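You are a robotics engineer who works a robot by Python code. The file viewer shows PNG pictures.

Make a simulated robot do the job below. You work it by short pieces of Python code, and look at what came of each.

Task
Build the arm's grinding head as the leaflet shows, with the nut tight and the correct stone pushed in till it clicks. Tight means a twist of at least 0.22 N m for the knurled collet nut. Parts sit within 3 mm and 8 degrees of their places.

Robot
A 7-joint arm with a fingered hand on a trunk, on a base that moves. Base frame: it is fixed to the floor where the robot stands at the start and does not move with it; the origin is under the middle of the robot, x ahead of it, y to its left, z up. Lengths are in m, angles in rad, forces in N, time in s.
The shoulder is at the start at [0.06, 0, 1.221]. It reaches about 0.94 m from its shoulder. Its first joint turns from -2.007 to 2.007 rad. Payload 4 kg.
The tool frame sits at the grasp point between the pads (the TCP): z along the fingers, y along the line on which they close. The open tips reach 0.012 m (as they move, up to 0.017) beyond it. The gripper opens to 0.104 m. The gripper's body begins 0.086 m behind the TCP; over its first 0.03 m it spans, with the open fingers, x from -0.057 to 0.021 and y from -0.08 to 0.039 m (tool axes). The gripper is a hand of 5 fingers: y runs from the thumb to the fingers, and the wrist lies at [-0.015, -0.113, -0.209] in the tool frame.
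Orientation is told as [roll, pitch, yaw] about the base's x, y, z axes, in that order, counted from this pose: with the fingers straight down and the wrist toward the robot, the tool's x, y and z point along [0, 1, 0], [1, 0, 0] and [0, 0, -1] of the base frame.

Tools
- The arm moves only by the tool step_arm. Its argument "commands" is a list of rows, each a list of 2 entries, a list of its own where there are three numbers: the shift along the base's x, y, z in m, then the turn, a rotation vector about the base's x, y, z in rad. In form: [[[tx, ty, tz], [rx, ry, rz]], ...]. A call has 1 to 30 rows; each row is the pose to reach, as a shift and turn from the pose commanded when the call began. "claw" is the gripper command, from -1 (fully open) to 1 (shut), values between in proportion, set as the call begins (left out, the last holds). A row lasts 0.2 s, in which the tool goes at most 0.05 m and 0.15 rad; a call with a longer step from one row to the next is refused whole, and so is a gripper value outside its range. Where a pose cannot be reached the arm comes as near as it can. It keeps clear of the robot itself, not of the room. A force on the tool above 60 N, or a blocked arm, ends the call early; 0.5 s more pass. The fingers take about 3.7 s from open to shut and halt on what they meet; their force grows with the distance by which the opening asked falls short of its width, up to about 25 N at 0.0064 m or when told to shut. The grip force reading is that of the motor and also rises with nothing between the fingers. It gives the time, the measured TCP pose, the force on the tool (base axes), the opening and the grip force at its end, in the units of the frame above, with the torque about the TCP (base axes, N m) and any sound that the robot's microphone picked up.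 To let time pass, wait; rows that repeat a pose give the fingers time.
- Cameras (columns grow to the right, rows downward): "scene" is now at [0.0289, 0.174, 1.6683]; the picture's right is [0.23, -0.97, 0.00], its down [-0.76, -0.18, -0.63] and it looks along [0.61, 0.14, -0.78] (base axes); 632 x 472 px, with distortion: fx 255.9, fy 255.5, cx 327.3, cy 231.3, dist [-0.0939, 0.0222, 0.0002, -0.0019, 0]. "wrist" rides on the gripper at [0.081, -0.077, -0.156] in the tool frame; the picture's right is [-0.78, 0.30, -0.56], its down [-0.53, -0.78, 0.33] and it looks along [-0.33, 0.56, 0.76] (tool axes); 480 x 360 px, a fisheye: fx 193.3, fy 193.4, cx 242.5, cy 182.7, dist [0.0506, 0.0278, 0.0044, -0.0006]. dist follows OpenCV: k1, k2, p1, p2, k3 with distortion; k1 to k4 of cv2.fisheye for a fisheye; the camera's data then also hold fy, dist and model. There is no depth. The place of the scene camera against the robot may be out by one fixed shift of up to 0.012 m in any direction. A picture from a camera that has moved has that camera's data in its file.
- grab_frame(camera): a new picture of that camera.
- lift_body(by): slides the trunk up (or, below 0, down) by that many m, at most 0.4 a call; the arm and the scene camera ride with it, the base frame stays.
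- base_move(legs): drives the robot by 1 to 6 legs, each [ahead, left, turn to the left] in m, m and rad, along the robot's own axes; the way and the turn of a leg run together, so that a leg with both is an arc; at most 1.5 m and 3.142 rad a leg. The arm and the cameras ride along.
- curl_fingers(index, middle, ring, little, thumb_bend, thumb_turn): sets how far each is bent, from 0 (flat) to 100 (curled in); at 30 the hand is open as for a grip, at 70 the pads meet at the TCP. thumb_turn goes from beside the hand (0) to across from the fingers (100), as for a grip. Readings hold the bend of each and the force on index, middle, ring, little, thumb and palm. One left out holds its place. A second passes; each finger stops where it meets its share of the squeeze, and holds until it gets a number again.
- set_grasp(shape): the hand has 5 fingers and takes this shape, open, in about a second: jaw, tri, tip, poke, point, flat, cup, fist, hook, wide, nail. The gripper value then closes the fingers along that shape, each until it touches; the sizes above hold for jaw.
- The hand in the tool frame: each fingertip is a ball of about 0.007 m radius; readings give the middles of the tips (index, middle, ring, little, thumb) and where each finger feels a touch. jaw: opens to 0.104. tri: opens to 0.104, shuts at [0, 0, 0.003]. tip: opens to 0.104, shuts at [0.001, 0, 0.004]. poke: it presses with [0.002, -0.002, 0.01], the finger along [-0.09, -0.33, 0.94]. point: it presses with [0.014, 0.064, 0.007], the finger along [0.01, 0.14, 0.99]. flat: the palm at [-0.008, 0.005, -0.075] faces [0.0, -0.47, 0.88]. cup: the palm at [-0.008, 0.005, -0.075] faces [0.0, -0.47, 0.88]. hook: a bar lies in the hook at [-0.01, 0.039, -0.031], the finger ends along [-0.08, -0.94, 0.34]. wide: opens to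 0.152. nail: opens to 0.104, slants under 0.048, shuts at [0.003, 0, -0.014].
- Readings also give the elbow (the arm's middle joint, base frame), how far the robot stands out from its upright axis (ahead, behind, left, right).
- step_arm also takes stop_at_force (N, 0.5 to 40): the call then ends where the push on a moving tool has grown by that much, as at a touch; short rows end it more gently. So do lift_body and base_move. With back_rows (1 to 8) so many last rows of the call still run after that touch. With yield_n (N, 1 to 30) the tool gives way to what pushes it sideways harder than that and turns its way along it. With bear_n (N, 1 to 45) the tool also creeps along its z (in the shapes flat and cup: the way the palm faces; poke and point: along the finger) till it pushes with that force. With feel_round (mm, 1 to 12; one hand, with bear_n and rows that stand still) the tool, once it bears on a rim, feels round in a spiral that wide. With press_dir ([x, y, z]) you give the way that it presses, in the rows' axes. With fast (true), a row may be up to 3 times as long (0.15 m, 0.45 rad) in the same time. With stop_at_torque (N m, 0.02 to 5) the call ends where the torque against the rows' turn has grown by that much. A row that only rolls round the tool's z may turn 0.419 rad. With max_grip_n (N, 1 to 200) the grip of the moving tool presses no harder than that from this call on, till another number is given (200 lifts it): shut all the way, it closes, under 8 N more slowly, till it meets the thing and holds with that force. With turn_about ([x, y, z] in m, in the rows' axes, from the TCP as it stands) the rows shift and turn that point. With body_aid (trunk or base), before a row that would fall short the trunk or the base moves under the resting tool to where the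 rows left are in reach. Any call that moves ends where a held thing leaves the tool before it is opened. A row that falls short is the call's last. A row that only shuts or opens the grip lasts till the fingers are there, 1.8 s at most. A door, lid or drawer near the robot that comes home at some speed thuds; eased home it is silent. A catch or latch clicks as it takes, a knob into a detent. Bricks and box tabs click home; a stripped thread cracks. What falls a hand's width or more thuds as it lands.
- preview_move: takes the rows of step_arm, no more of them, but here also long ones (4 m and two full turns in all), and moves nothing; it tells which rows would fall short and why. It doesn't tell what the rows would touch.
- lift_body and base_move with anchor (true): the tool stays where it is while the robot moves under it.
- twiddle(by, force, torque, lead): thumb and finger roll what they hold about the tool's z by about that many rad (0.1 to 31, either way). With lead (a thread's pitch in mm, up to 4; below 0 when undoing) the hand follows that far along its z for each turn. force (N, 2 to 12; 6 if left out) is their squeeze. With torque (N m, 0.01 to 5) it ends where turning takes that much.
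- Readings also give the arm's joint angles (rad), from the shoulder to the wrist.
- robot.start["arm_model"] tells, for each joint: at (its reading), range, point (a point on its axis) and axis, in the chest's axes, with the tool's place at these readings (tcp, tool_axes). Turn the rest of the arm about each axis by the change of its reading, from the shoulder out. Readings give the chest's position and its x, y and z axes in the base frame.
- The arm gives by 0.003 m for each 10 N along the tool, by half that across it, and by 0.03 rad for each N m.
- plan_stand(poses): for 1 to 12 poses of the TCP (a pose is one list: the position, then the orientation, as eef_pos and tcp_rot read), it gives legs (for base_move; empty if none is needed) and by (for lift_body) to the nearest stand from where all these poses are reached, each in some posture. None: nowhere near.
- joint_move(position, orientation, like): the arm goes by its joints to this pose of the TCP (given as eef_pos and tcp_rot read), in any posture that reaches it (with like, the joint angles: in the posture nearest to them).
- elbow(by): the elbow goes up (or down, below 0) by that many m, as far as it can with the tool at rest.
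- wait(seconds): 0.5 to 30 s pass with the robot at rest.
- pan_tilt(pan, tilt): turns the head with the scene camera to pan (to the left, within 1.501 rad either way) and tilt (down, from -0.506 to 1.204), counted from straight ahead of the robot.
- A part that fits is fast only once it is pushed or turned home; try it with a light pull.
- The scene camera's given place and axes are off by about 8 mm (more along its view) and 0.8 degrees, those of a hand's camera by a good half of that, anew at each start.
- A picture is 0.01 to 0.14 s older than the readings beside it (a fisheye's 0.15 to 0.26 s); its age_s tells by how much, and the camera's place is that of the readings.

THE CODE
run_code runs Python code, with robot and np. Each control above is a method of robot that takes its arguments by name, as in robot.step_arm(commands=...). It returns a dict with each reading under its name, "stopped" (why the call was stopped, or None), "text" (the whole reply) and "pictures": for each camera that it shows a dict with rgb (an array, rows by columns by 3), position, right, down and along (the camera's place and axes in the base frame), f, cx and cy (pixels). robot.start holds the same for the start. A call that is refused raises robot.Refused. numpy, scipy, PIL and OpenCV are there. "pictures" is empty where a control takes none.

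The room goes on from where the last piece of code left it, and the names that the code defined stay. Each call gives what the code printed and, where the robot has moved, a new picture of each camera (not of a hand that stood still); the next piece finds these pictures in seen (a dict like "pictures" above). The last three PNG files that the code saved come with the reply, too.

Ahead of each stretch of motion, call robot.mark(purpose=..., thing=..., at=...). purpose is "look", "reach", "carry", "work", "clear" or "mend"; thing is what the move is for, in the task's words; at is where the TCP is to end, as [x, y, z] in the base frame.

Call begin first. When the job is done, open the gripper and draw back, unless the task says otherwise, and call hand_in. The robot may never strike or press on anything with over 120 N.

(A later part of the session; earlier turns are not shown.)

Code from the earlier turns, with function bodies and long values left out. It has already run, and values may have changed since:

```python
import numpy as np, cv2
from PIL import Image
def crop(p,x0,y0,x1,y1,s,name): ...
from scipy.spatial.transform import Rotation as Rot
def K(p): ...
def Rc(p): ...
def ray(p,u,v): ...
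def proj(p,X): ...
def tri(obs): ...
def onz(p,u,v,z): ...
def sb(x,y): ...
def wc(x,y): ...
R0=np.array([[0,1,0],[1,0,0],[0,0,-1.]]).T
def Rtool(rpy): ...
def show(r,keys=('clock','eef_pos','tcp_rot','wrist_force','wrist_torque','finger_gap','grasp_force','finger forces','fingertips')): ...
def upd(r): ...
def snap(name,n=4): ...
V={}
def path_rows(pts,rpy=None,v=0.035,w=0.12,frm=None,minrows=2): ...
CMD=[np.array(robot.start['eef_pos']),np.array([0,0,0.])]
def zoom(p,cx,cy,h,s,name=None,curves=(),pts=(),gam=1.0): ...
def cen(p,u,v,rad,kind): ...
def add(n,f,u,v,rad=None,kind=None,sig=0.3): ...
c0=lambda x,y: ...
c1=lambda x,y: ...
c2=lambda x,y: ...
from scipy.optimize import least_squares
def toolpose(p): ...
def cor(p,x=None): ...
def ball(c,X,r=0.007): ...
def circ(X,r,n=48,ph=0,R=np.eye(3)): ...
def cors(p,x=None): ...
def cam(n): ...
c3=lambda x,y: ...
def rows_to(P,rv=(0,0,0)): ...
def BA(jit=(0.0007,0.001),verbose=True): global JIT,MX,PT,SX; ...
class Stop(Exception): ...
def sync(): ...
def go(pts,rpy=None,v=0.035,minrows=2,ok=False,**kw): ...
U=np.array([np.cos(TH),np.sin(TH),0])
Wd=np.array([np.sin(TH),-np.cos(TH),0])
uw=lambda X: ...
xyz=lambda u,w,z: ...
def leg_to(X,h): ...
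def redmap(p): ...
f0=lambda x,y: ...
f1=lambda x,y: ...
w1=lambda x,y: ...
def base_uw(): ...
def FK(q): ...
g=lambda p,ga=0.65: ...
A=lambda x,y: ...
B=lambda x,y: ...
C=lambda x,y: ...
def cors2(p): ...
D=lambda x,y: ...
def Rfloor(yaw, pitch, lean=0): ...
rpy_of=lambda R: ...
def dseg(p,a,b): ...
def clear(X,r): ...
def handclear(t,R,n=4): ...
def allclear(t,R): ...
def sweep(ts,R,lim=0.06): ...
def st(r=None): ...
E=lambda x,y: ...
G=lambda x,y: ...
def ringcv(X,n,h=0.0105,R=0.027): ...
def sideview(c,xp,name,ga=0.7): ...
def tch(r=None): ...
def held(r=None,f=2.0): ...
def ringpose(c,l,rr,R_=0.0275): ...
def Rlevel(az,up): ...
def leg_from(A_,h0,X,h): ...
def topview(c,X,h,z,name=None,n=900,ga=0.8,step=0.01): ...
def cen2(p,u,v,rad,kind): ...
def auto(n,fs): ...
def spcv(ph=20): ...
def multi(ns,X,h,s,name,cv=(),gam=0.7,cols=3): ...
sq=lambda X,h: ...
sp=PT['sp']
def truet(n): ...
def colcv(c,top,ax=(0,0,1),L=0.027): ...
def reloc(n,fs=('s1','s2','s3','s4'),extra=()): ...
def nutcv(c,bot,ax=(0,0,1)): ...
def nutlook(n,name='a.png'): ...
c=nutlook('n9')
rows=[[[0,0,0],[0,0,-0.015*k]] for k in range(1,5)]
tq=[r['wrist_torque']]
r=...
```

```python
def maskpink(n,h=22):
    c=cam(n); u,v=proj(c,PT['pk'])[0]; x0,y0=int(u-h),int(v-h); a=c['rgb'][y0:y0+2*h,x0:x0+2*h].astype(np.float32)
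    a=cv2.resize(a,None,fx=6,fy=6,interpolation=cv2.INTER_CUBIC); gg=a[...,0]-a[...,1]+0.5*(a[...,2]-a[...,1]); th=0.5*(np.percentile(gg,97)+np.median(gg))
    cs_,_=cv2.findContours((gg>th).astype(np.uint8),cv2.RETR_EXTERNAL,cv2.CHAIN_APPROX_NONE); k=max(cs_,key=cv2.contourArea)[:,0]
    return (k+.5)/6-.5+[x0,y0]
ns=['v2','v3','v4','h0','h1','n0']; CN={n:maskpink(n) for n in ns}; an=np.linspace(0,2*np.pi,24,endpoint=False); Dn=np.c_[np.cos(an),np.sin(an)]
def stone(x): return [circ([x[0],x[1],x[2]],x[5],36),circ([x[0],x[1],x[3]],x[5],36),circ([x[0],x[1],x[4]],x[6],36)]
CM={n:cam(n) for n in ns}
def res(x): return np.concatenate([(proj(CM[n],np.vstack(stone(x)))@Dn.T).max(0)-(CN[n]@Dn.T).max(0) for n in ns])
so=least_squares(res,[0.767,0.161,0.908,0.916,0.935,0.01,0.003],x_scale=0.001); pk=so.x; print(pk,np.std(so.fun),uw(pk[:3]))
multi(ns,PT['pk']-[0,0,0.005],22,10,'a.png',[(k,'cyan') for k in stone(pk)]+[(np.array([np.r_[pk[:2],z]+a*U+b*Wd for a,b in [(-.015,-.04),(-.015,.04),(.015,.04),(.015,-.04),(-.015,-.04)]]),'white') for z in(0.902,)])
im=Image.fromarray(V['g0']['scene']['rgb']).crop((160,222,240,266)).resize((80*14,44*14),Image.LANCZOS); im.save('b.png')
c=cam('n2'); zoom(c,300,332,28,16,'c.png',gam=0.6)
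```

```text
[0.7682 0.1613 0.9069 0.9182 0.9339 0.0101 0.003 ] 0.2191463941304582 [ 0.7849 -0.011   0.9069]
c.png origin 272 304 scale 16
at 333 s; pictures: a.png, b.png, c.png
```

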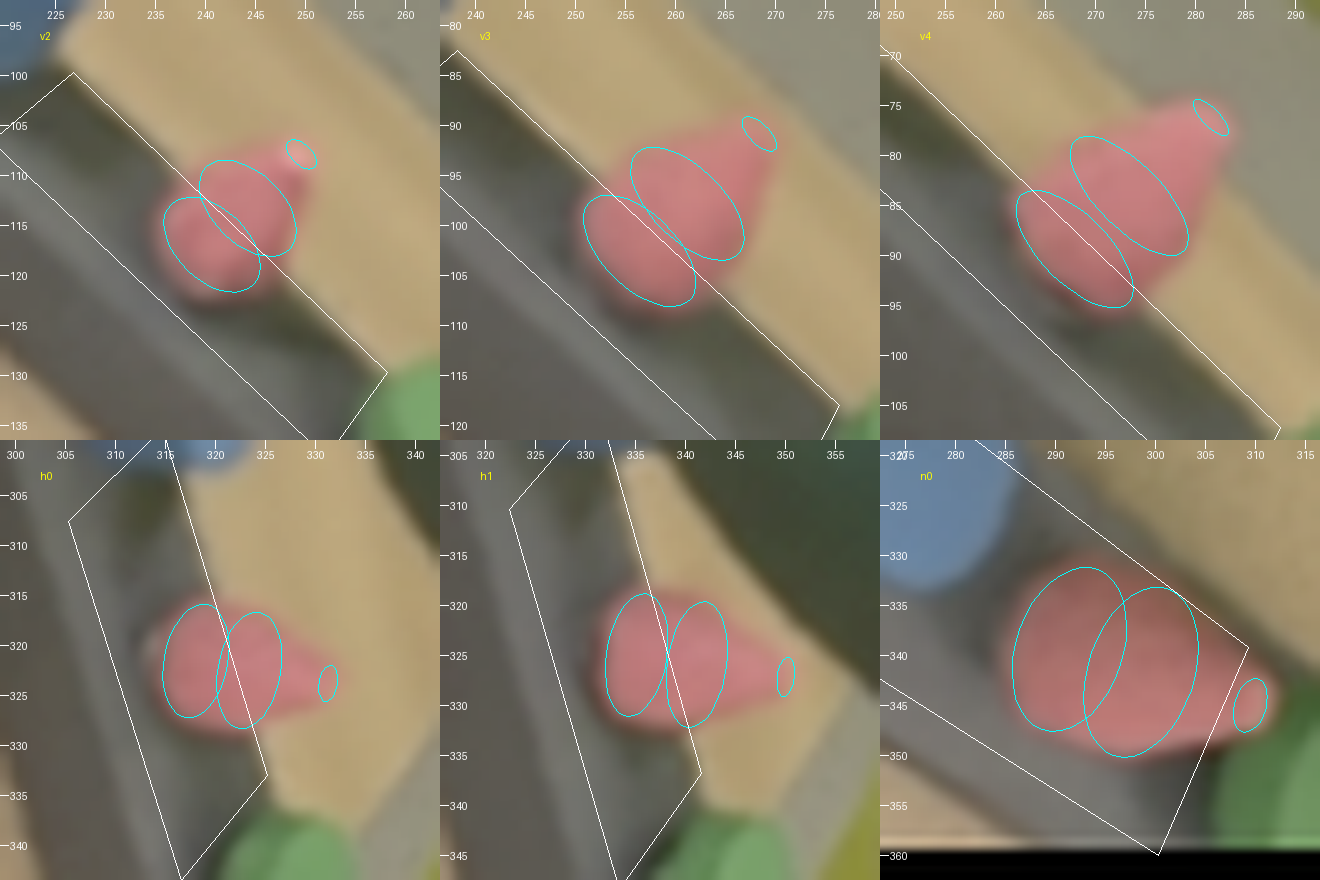

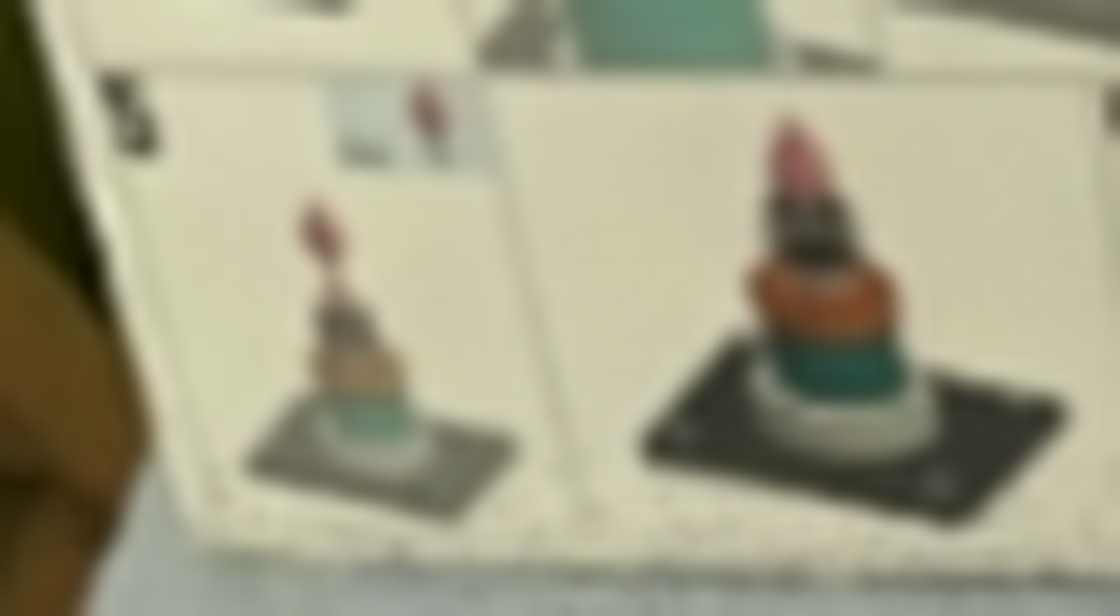

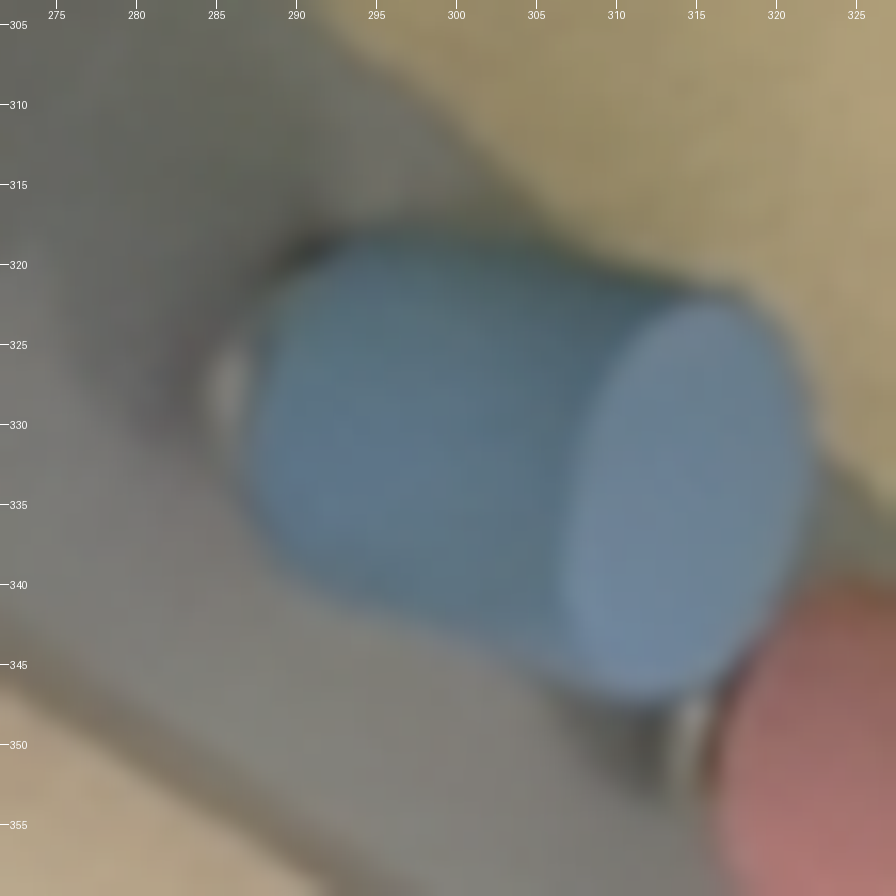

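```python
robot.mark(purpose='clear',thing='knurled collet nut',at=[float(sp[0]),float(sp[1]),1.01])
r=upd(robot.step_arm(commands=[[[0,0,0],[0,0,0]]],claw=0.18)); st(); sync()
assert max(r['finger forces'])<1
robot.mark(purpose='reach',thing='pink pointed stone',at=[float(pk[0]),float(pk[1]),0.9155])
r=go([np.r_[CMD[0][:2],1.025],np.r_[pk[:2],1.0],np.r_[pk[:2],0.955]],[0,0,0.5],v=0.03); st()
s=snap('p0',4); t,Rt=reloc('p0',('s2','s3')); print(t,CMD[0],rpy_of(Rt)); c=cam('p0')
u,v=proj(c,PT['pk'])[0]; zoom(c,u,v,22,20,'a.png',[(k,'cyan') for k in stone(pk)])
u,v=proj(c,sp)[0]; print(u,v); zoom(c,u,v,45,10,'b.png',[(circ(np.r_[sp[:2],z],rr),'cyan') for z,rr in[(0.958,0.0155),(0.9825,0.0138),(0.9357,0.028)]],gam=0.6)
```

```text
clk 334.9 tcp [ 0.6477 -0.2288  0.9713] wrist [ 0.55   -0.1705  1.1804] elbow [ 0.3804 -0.075   1.4737] chest [ 0.085  -0.1018  1.2183] q [0.124, 0.749, 0.342, 1.888, 0.325, -0.091, -0.668] F [0.6, -0.2, 0.4] gap 0.0431 ff [0.0, 0.0, 0.0, 0.0, 0.0, 0.0] stop None
['stops so far: 1']
clk 338.7 tcp [ 0.7837 -0.0116  0.9545] wrist [0.6802 0.0374 1.1632] elbow [0.4136 0.0392 1.3905] chest [ 0.0857 -0.1016  1.2174] q [0.497, 1.051, 0.386, 1.307, 0.209, 0.297, -0.867] F [-0.3, 0.1, -0.9] gap 0.0431 ff [0.1, 0.1, 0.0, 0.0, 0.1, 0.0] stop None
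['stops so far: 1']
reloc p0 1 [-0.0003 -0.0003  0.0002 -0.0001  0.     -0.0001] 0.1
[0.7669 0.1615 0.9551] [0.7682 0.1613 0.955 ] [ 0.001  -0.0022  0.4982]
a.png origin 200 210 scale 20
-65.07360603119008 118.45065189771769
b.png origin -110 73 scale 10
at 339 s; pictures: scene, wrist, a.png, b.png
```

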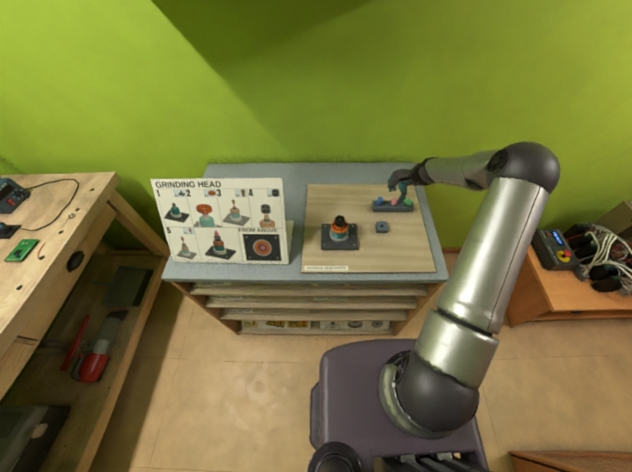

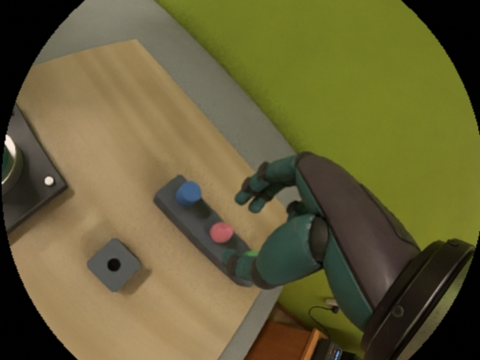

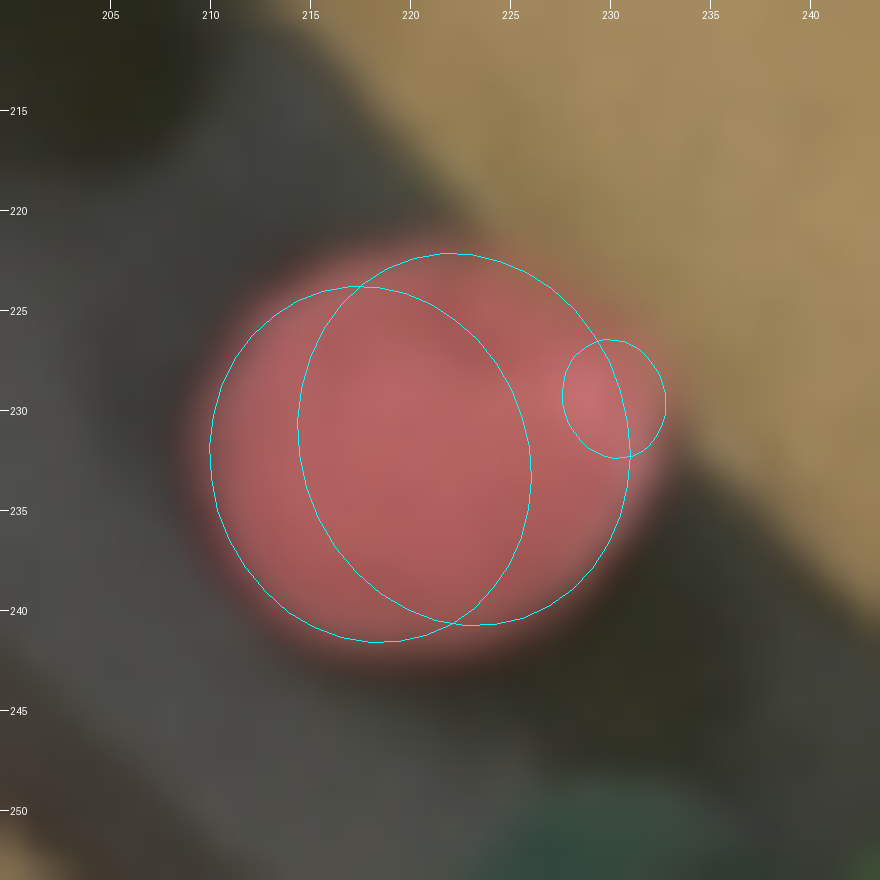

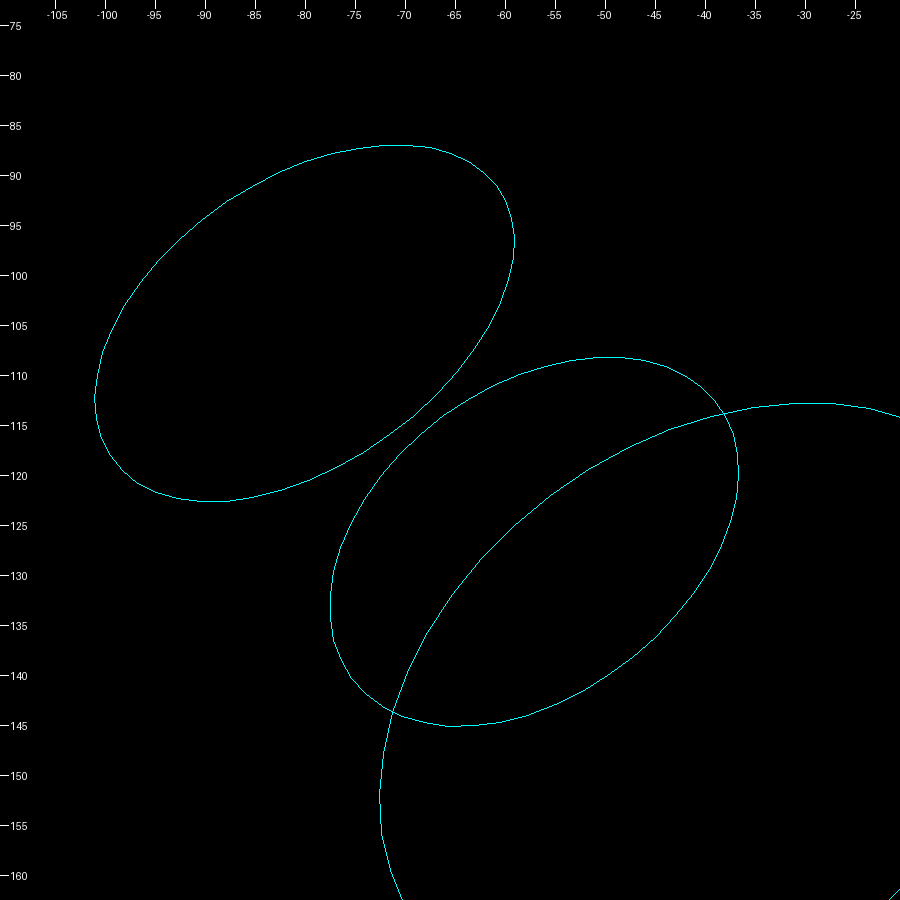

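```python
CMD[0]=t.copy(); tg=np.r_[pk[:2],0.915]-Rtool([0,0,0.5])@[0,0.0008,0]
r=go(tg,[0,0,0.5],claw=0.37,v=0.012); st(); tch()
s=snap('p1',4); c=cam('p1'); print(c['t'])
def cont(n,uv,h=26):
    a=V[n]['wrist']['rgb']; x0,y0=int(uv[0]-h),int(uv[1]-h); a=cv2.resize(a[y0:y0+2*h,x0:x0+2*h].astype(np.float32),None,fx=6,fy=6,interpolation=cv2.INTER_CUBIC)
    gg=(a[...,0]-a[...,1]+1.2*(a[...,2]-a[...,1]))/(a.sum(2)+60); th=0.5*(np.percentile(gg,95)+np.percentile(gg,45))
    cs_,_=cv2.findContours((gg>th).astype(np.uint8),cv2.RETR_EXTERNAL,cv2.CHAIN_APPROX_NONE); return (max(cs_,key=cv2.contourArea)[:,0]+.5)/6-.5+[x0,y0]
k=cont('p1',(240,227))
so=least_squares(lambda x:(proj(c,np.vstack(stone(np.r_[x[:2],pk[2:5],x[2],x[2]-0.0071])))@Dn.T).max(0)-(k@Dn.T).max(0),np.r_[pk[:2],0.0105],x_scale=0.001); print(so.x,np.std(so.fun))
d=c['Rt'].T@(np.r_[so.x[:2],0.912]-c['t']); print(d)
zoom(c,240,227,25,20,'a.png',[(q,'cyan') for q in stone(np.r_[so.x[:2],pk[2:5],so.x[2],so.x[2]-0.0071])])
```

```text
clk 340.7 tcp [ 0.7857 -0.011   0.9141] wrist [0.6822 0.038  1.1228] elbow [0.4258 0.0474 1.3628] chest [ 0.0857 -0.1014  1.2174] q [0.51, 1.143, 0.405, 1.281, 0.195, 0.243, -0.901] F [-0.3, 0.1, -0.7] gap 0.0325 ff [0.0, 0.0, 0.1, 0.1, 0.1, 0.0] stop None
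['stops so far: 1']
['fingertips: [[0.0096, 0.0231, 0.004], [-0.0085, 0.0232, 0.0041], [-0.0261, -0.0066, -0.0551], [-0.0371, -0.0081, -0.0619], [-0.0003, -0.0242, 0.0028]]'] 0.0 [-0.02, -0.01, 0.01]
[0.7674 0.1607 0.9127]
[0.7668 0.1623 0.011 ] 0.22391717983414133
[0.0016 0.0002 0.0007]
a.png origin 215 202 scale 20
at 341 s; pictures: scene, wrist, a.png
```

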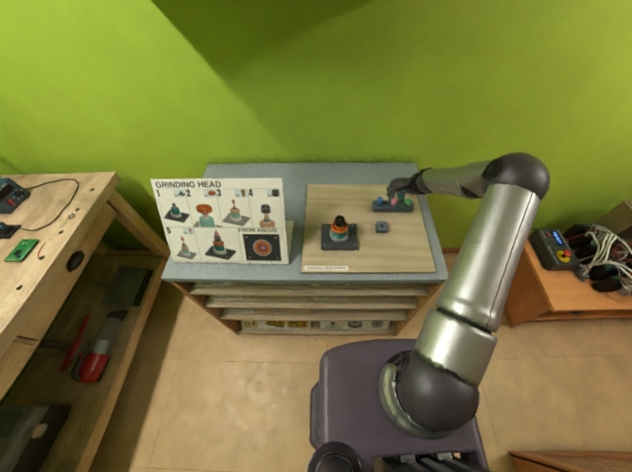

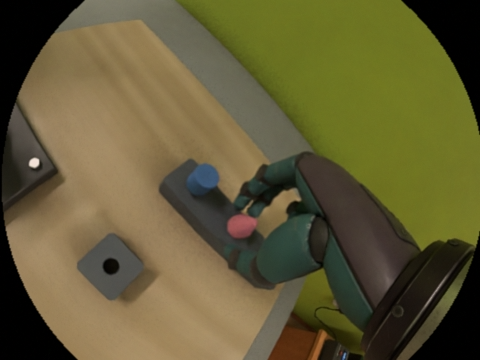

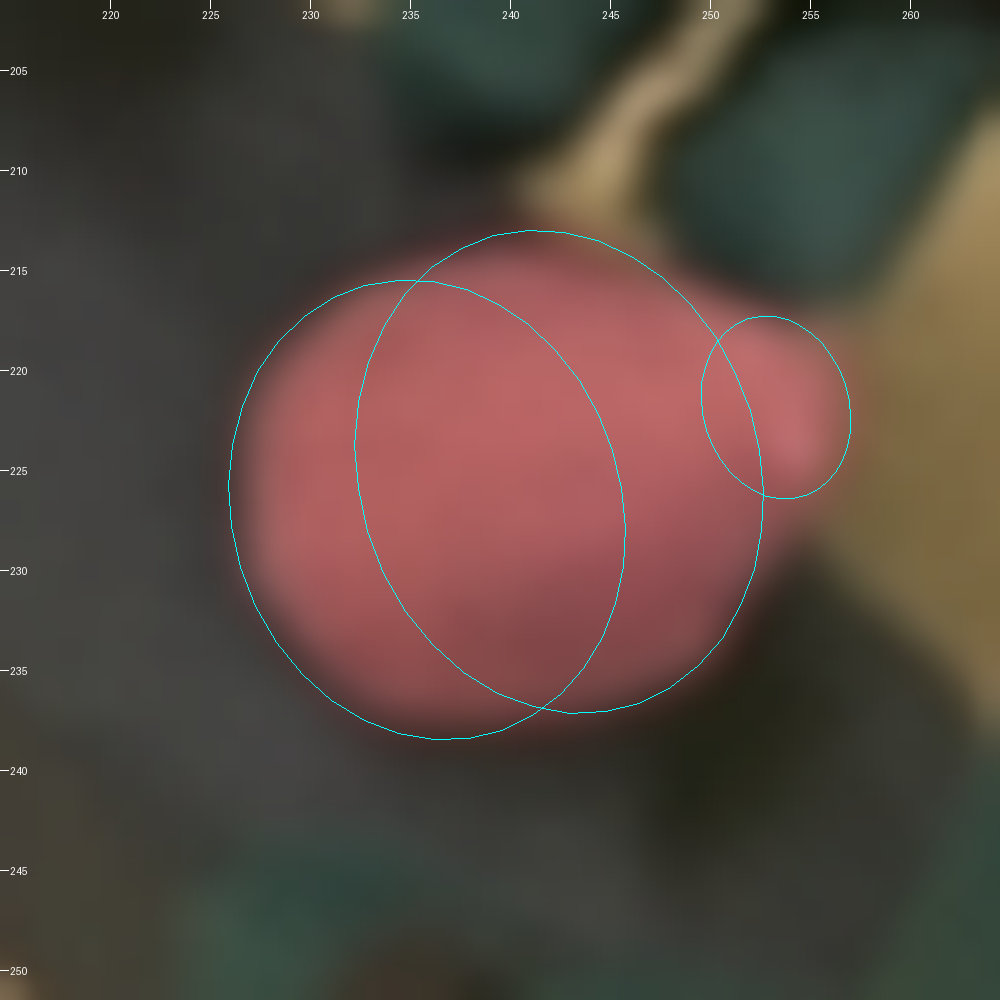

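```python
r=go(CMD[0]+c['Rt']@[0.0007,0,-0.0008],claw=1,max_grip_n=7,minrows=2,ok=True); st(); tch()
s=snap('p2',4); c=cam('p2'); print(c['t']); held()
def stcv(c,p,ax=(0,0,1),L=0.037):
    ax=np.array(ax,float); ax/=np.linalg.norm(ax); a=np.cross([0,1,0],ax); a/=np.linalg.norm(a); M=c['Rt']@np.array([a,np.cross(ax,a),ax]).T; T=c['t']+c['Rt']@np.array(p); A_=M[:,2]
    return [(circ(T+0.0051*A_,0.011,R=M),'cyan'),(circ(T-0.0062*A_,0.011,R=M),'cyan'),(circ(T-0.0219*A_,0.0039,R=M),'cyan'),(circ(T+L*A_,0.0027,R=M),'yellow')]
def fitst(n,z=0.003):
    c=cam(n); k=cont(n,(240,227))
    so=least_squares(lambda x:(proj(c,np.vstack([q for q,_ in stcv(c,[x[0],x[1],z],[x[2],x[3],1])[:3]]))@Dn.T).max(0)-(k@Dn.T).max(0),np.zeros(4),x_scale=[.001,.001,.05,.05]); print(n,so.x,np.std(so.fun)); return so.x
fitst('p1',0.002); x=fitst('p2'); zoom(c,235,227,25,20,'a.png',stcv(c,[x[0],x[1],0.003],[x[2],x[3],1]))
robot.mark(purpose='carry',thing='pink pointed stone',at=[float(sp[0]),float(sp[1]),1.0])
r=go(CMD[0]+[0,0,0.024],v=0.006); st(); tch()
s=snap('p3',6); c=cam('p3'); print(c['t']); x=fitst('p3'); zoom(c,235,227,25,20,'b.png',stcv(c,[x[0],x[1],0.003],[0,0,1]),gam=0.6)
```

```text
clk 342.6 tcp [ 0.7847 -0.0122  0.914 ] wrist [0.6812 0.0367 1.1227] elbow [0.4218 0.0489 1.3639] chest [ 0.0858 -0.1014  1.2174] q [0.506, 1.141, 0.403, 1.281, 0.195, 0.243, -0.899] F [0.4, -0.7, 0.6] gap 0.0154 ff [1.6, 3.0, 0.1, 0.0, 4.5, 0.0] stop None
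['stops so far: 1']
['fingertips: [[0.0095, 0.014, 0.0037], [-0.0076, 0.014, 0.0045], [-0.0254, -0.0069, -0.0621], [-0.0359, -0.007, -0.0674], [-0.0007, -0.017, 0.0032]]', 'touch: [[0.0066, 0.0098, 0.0038], [-0.0069, 0.0092, 0.0038], -, -, [-0.0007, -0.0108, 0.003]]'] 5.4 [-0.02, -0.01, 0.01]
[0.7669 0.1614 0.914 ]
p1 [ 0.0009  0.0008 -0.0024 -0.0077] 0.22061350419686288
p2 [-0.      0.001   0.0333  0.043 ] 0.5511327942320541
a.png origin 210 202 scale 20
clk 344.3 tcp [ 0.7866 -0.0108  0.9397] wrist [0.6831 0.0381 1.1484] elbow [0.4156 0.0445 1.3799] chest [ 0.0858 -0.1015  1.2174] q [0.503, 1.086, 0.394, 1.299, 0.199, 0.274, -0.876] F [0.2, -0.1, -1.5] gap 0.0178 ff [1.5, 2.6, 0.0, 0.0, 4.5, 0.0] stop None
['stops so far: 1']
['fingertips: [[0.0095, 0.014, 0.0037], [-0.0091, 0.0129, 0.0028], [-0.0249, -0.0057, -0.0637], [-0.0364, -0.0059, -0.0689], [0.0013, -0.0165, 0.003]]', 'touch: [[0.0059, 0.0089, 0.0041], [-0.0075, 0.0087, 0.0026], -, -, [0.0012, -0.011, 0.0026]]'] 5.3 [-0.01, -0.05, 0.01]
[0.7671 0.1614 0.9392]
p3 [-0.0004  0.0011 -0.0094  0.0724] 0.5599441096361901
b.png origin 210 202 scale 20
at 344 s; pictures: scene, wrist, a.png, b.png
```

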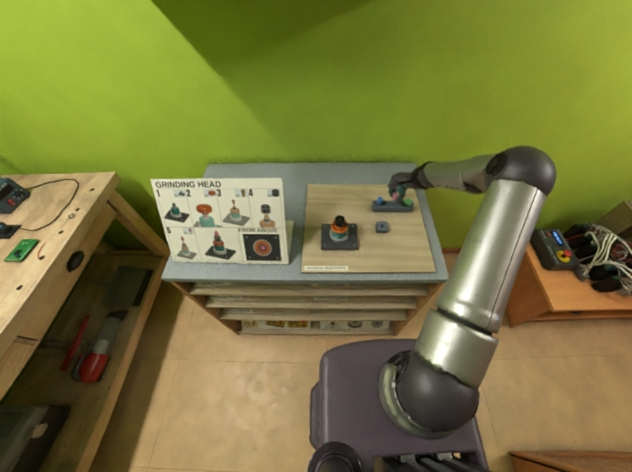

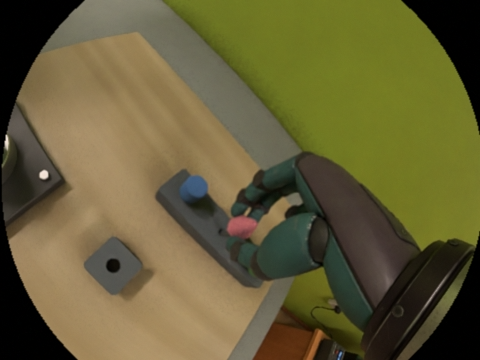

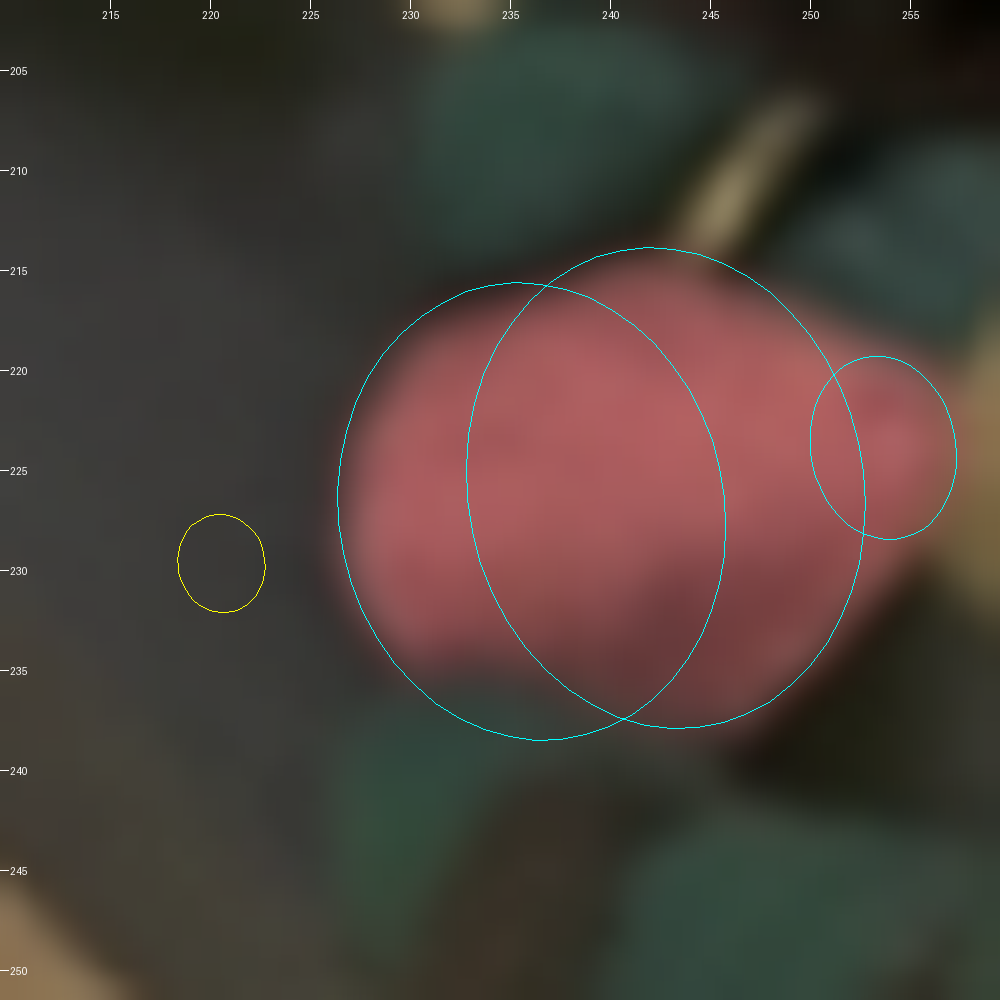

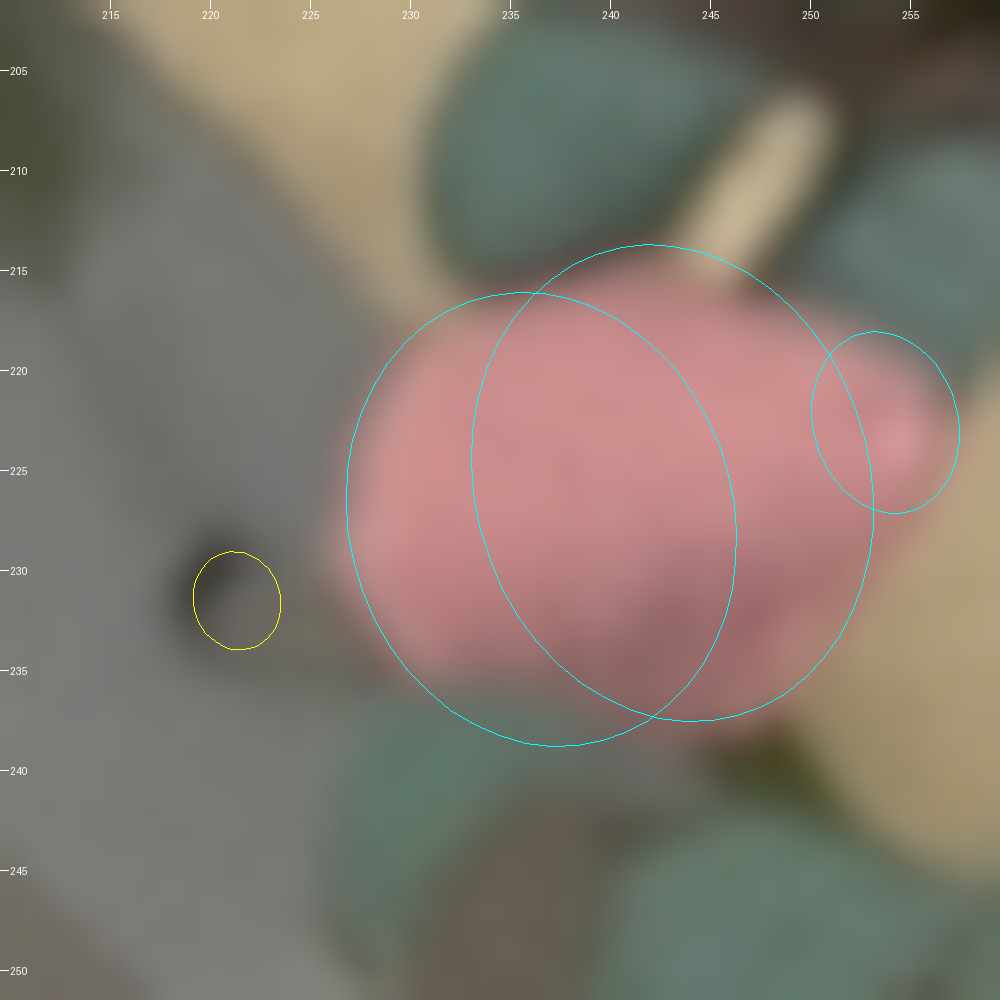

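```python
print(CMD)
st(); tch()
```

```text
[array([0.7672, 0.1615, 0.9398]), array([0. , 0. , 0.5])]
clk 344.3 tcp [ 0.7866 -0.0108  0.9397] wrist [0.6831 0.0381 1.1484] elbow [0.4156 0.0445 1.3799] chest [ 0.0858 -0.1015  1.2174] q [0.503, 1.086, 0.394, 1.299, 0.199, 0.274, -0.876] F [0.2, -0.1, -1.5] gap 0.0178 ff [1.5, 2.6, 0.0, 0.0, 4.5, 0.0] stop None
['stops so far: 1']
['fingertips: [[0.0095, 0.014, 0.0037], [-0.0091, 0.0129, 0.0028], [-0.0249, -0.0057, -0.0637], [-0.0364, -0.0059, -0.0689], [0.0013, -0.0165, 0.003]]', 'touch: [[0.0059, 0.0089, 0.0041], [-0.0075, 0.0087, 0.0026], -, -, [0.0012, -0.011, 0.0026]]'] 5.3 [-0.01, -0.05, 0.01]
at 344 s; pictures: none, as the robot has not moved
```

```python
robot.mark(purpose="carry",thing="pink pointed stone",at=[float(sp[0]),float(sp[1]),1.022])
r=go(CMD[0]+[0,0,0.06],v=0.02); held(r); st(); tch()
snap('pk3',5)
c=cam('pk3')
x=fitst('pk3')
zoom(c,235,230,35,13,'a.png',stcv(c,[x[0],x[1],0.003],[x[2],x[3],1]),gam=0.7)
zoom(c,235,230,35,13,'b.png',gam=0.7)
Image.fromarray(V['pk3']['scene']['rgb']).resize((1264,944),Image.LANCZOS).save('c.png')
```

```text
clk 345.9 tcp [ 0.7855 -0.0098  0.9983] wrist [0.682  0.0391 1.207 ] elbow [0.3963 0.0247 1.4227] chest [ 0.0858 -0.1015  1.2174] q [0.475, 0.956, 0.344, 1.319, 0.26, 0.368, -0.86] F [-0.6, -0.5, -0.1] gap 0.0176 ff [1.7, 2.4, 0.1, 0.1, 4.4, 0.1] stop None
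['stops so far: 1']
['fingertips: [[0.0095, 0.014, 0.0037], [-0.0083, 0.0141, 0.0037], [-0.0249, -0.0057, -0.0637], [-0.0364, -0.0059, -0.0689], [0.0013, -0.0165, 0.003]]', 'touch: [[0.0065, 0.0082, 0.0045], [-0.0056, 0.0092, 0.0029], -, -, [0.0008, -0.0116, 0.0041]]'] 5.2 [0.0, 0.0, 0.02]
pk3 [-0.0008  0.0017 -0.0235  0.0535] 0.5950417690661075
a.png origin 200 195 scale 13
b.png origin 200 195 scale 13
at 346 s; pictures: scene, wrist, a.png, b.png, c.png
```

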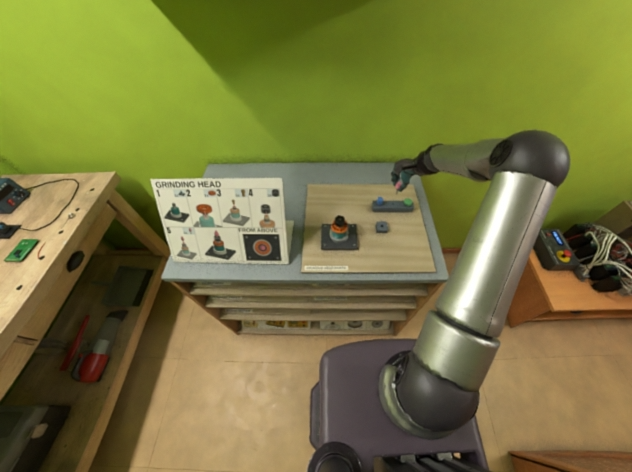

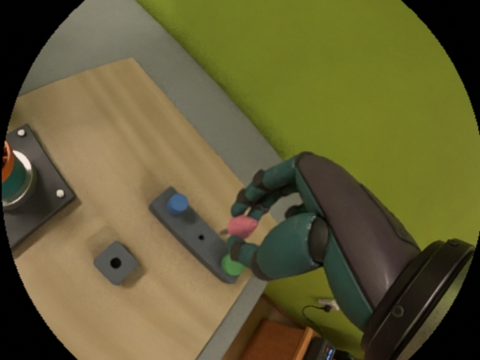

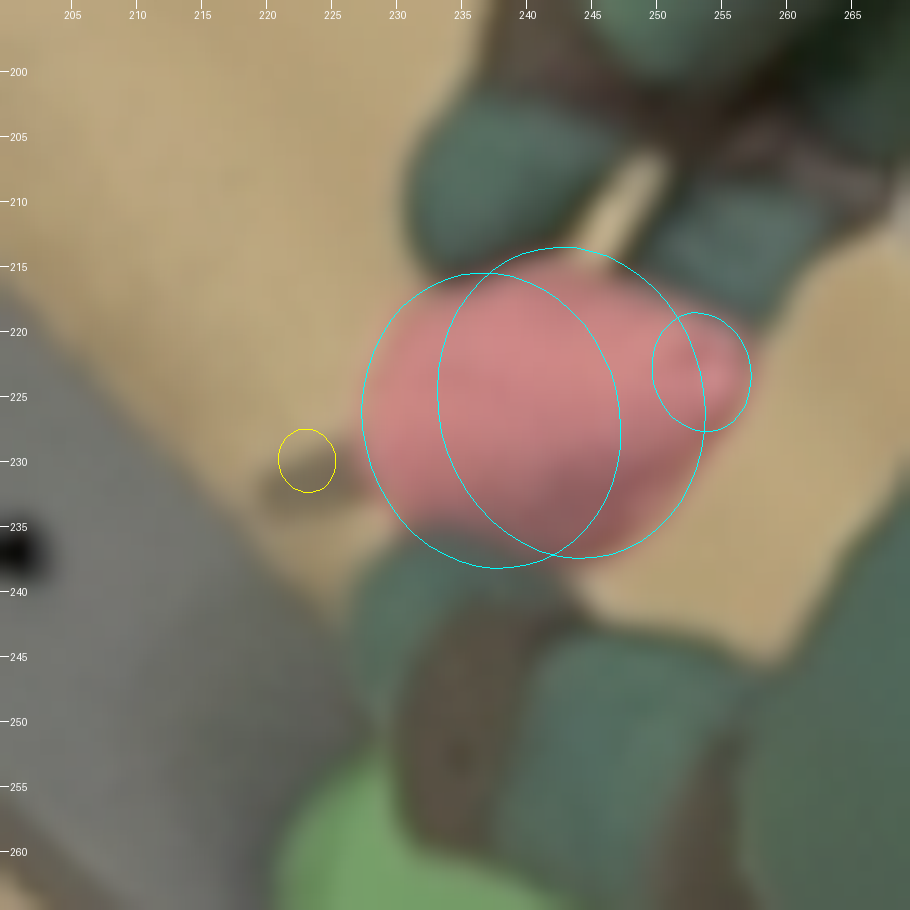

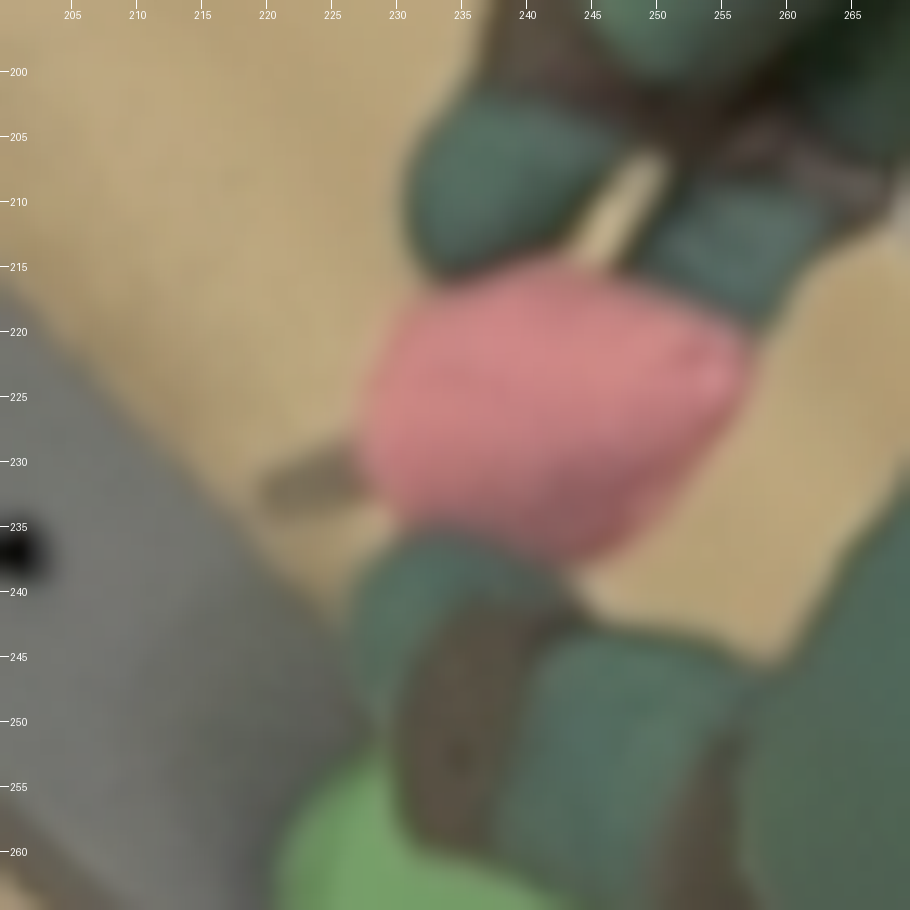

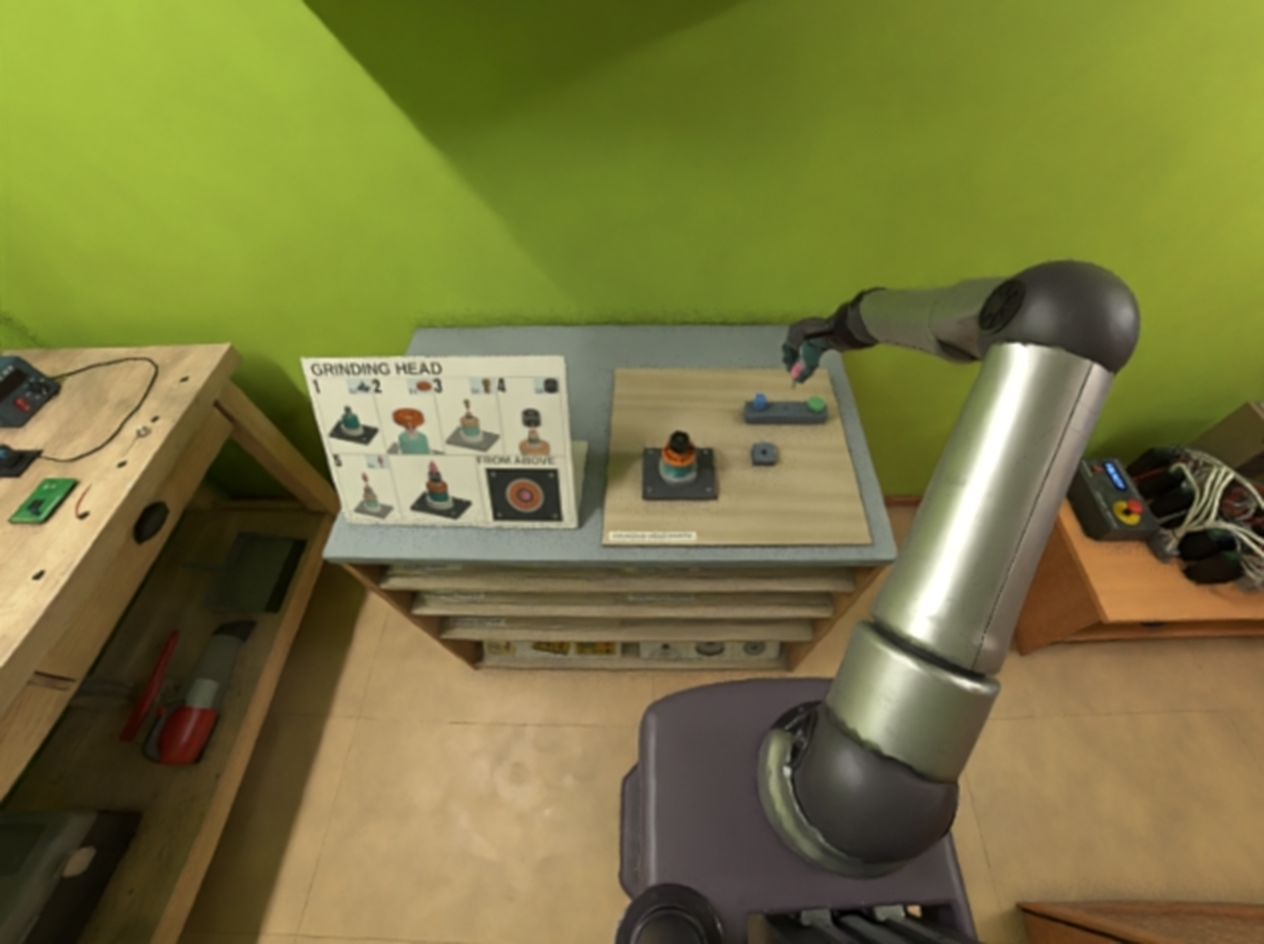

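```python
c=cam('pk3')
def intool(c,u,v,zt):
    A=onz(c,u,v,0.9); o=c['position']
    a=c['Rt'].T@(o-c['t']); b=c['Rt'].T@(A-c['t']); s=(zt-a[2])/(b[2]-a[2]); return a+s*(b-a)
for zt in (0.030,0.033,0.036,0.039,0.042): print(intool(c,221.7,231.9,zt))
for zt in (-0.022,-0.019,-0.016): print('tip',intool(c,253.2,222.8,zt))
zoom(c,235,230,35,13,'a.png',stcv(c,[-0.0006,0.0012,0.003],[0,0,1],L=0.034),gam=0.7)
p=V['pk3']['scene']
zoom(p,398,184,20,22,'b.png',gam=0.8)
print(c['t'],Rot.from_matrix(c['Rt']@R0.T).as_euler('xyz'))
```

```text
[ 0.0033 -0.0026  0.03  ]
[ 0.002  -0.0015  0.033 ]
[ 0.0007 -0.0005  0.036 ]
[-0.0005  0.0006  0.039 ]
[-0.0018  0.0016  0.042 ]
tip [ 0.002  -0.0009 -0.022 ]
tip [ 0.0002  0.0006 -0.019 ]
tip [-0.0017  0.0021 -0.016 ]
a.png origin 200 195 scale 13
b.png origin 378 164 scale 22
[0.7673 0.1604 0.9979] [ 0.0023 -0.0039  0.4986]
at 346 s; pictures: a.png, b.png
```

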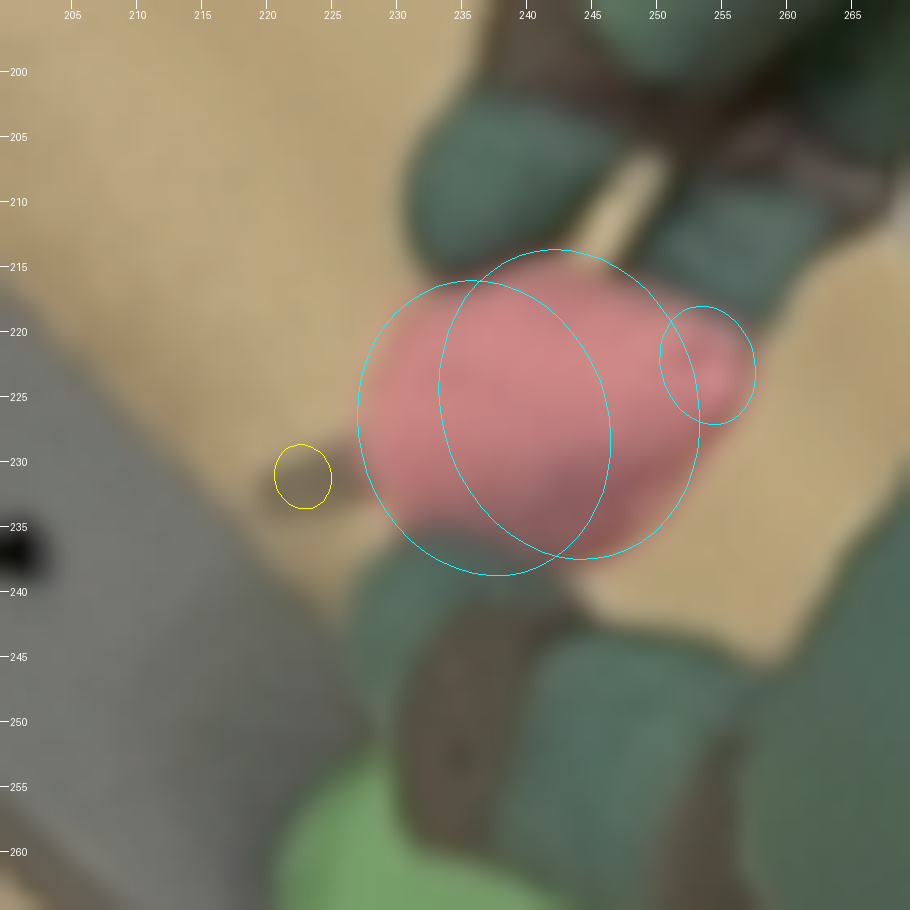

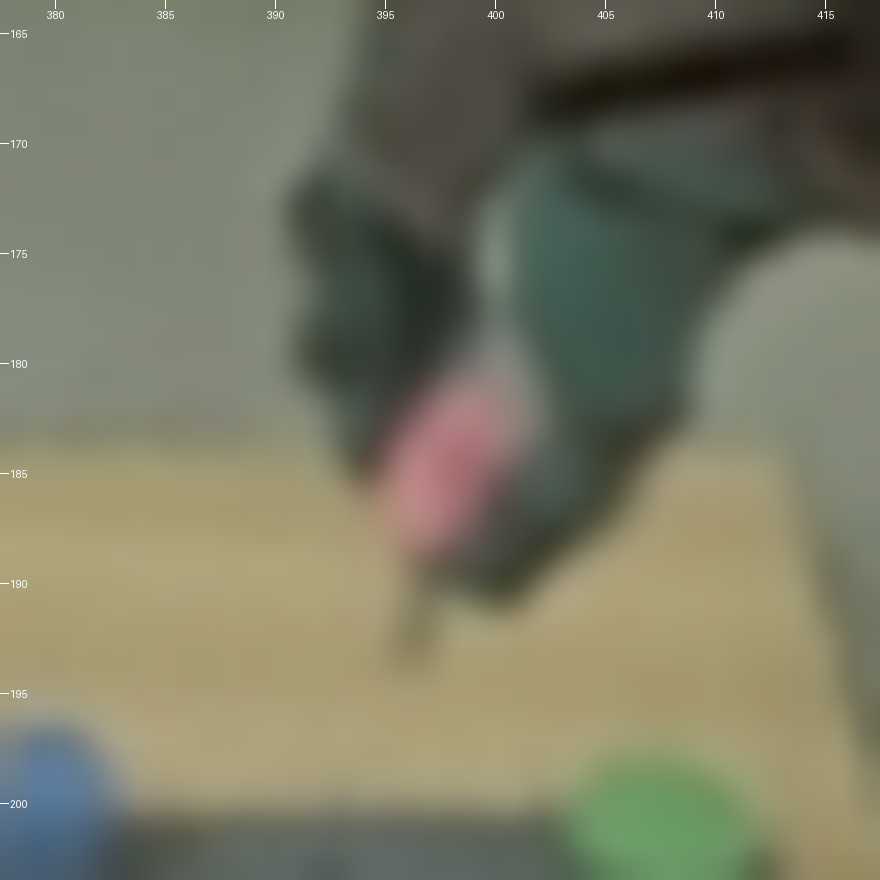

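```python
Rt_=Rtool([0,0,0.5]); endt=np.array([-0.0004,0.0005,0.039])
tgt=np.array([sp[0],sp[1],0.9825+0.006])-Rt_@endt
print(tgt)
p0=CMD[0].copy()
mid=p0+(tgt-p0)*0.45; mid[2]=1.04
r=go([mid,tgt+[0.008,-0.008,0.014],tgt],rpy=[0,0,0.5],v=0.03); held(r); st(); tch()
snap('pk4',5)
t,Rt=reloc('pk4',('s1','s2','s4'))
c=cam('pk4'); c['t'],c['Rt']=t,Rt
print(t,Rot.from_matrix(Rt@R0.T).as_euler('xyz'), 'end',t+Rt@endt, 'sp',sp)
top=np.array([sp[0],sp[1],0.9825])
zoom(c,228,232,30,15,'a.png',stcv(c,[-0.0004,0.0008,0.003],[0,0,1],L=0.036)+[(circ(top,0.004),'red'),(circ(top,0.011),'red')],gam=0.55)
zoom(c,228,232,30,15,'b.png',gam=0.55)
zoom(V['pk4']['scene'],340,210,25,18,'c.png',gam=0.7)
```

```text
[0.5909 0.3467 1.0275]
clk 349.8 tcp [ 0.6486 -0.2266  1.0266] wrist [ 0.5451 -0.1778  1.2353] elbow [ 0.336  -0.1133  1.5097] chest [ 0.0855 -0.103   1.2183] q [-0.054, 0.576, 0.147, 1.906, 0.346, 0.021, -0.485] F [0.7, -0.5, -0.8] gap 0.016 ff [2.4, 4.0, 0.0, 0.0, 6.2, 0.0] stop None
['stops so far: 1']
['fingertips: [[0.0095, 0.014, 0.0037], [-0.0084, 0.0126, 0.0045], [-0.0252, -0.0041, -0.0646], [-0.0372, -0.0054, -0.0694], [-0.0004, -0.0171, 0.0032]]', 'touch: [[0.0068, 0.0077, 0.0044], [-0.0056, 0.0098, 0.0036], -, -, [0.0, -0.0115, 0.0024]]'] 6.9 [0.04, 0.01, -0.01]
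reloc pk4 3 [ 0.0012 -0.0005  0.0005 -0.     -0.0004  0.    ] 1.2
[0.5901 0.3461 1.0264] [ 0.0027 -0.0032  0.4967] end [0.5908 0.3461 0.9874] sp [0.5915 0.3466 0.967 ]
a.png origin 198 202 scale 15
b.png origin 198 202 scale 15
c.png origin 315 185 scale 18
at 350 s; pictures: scene, wrist, a.png, b.png, c.png
```

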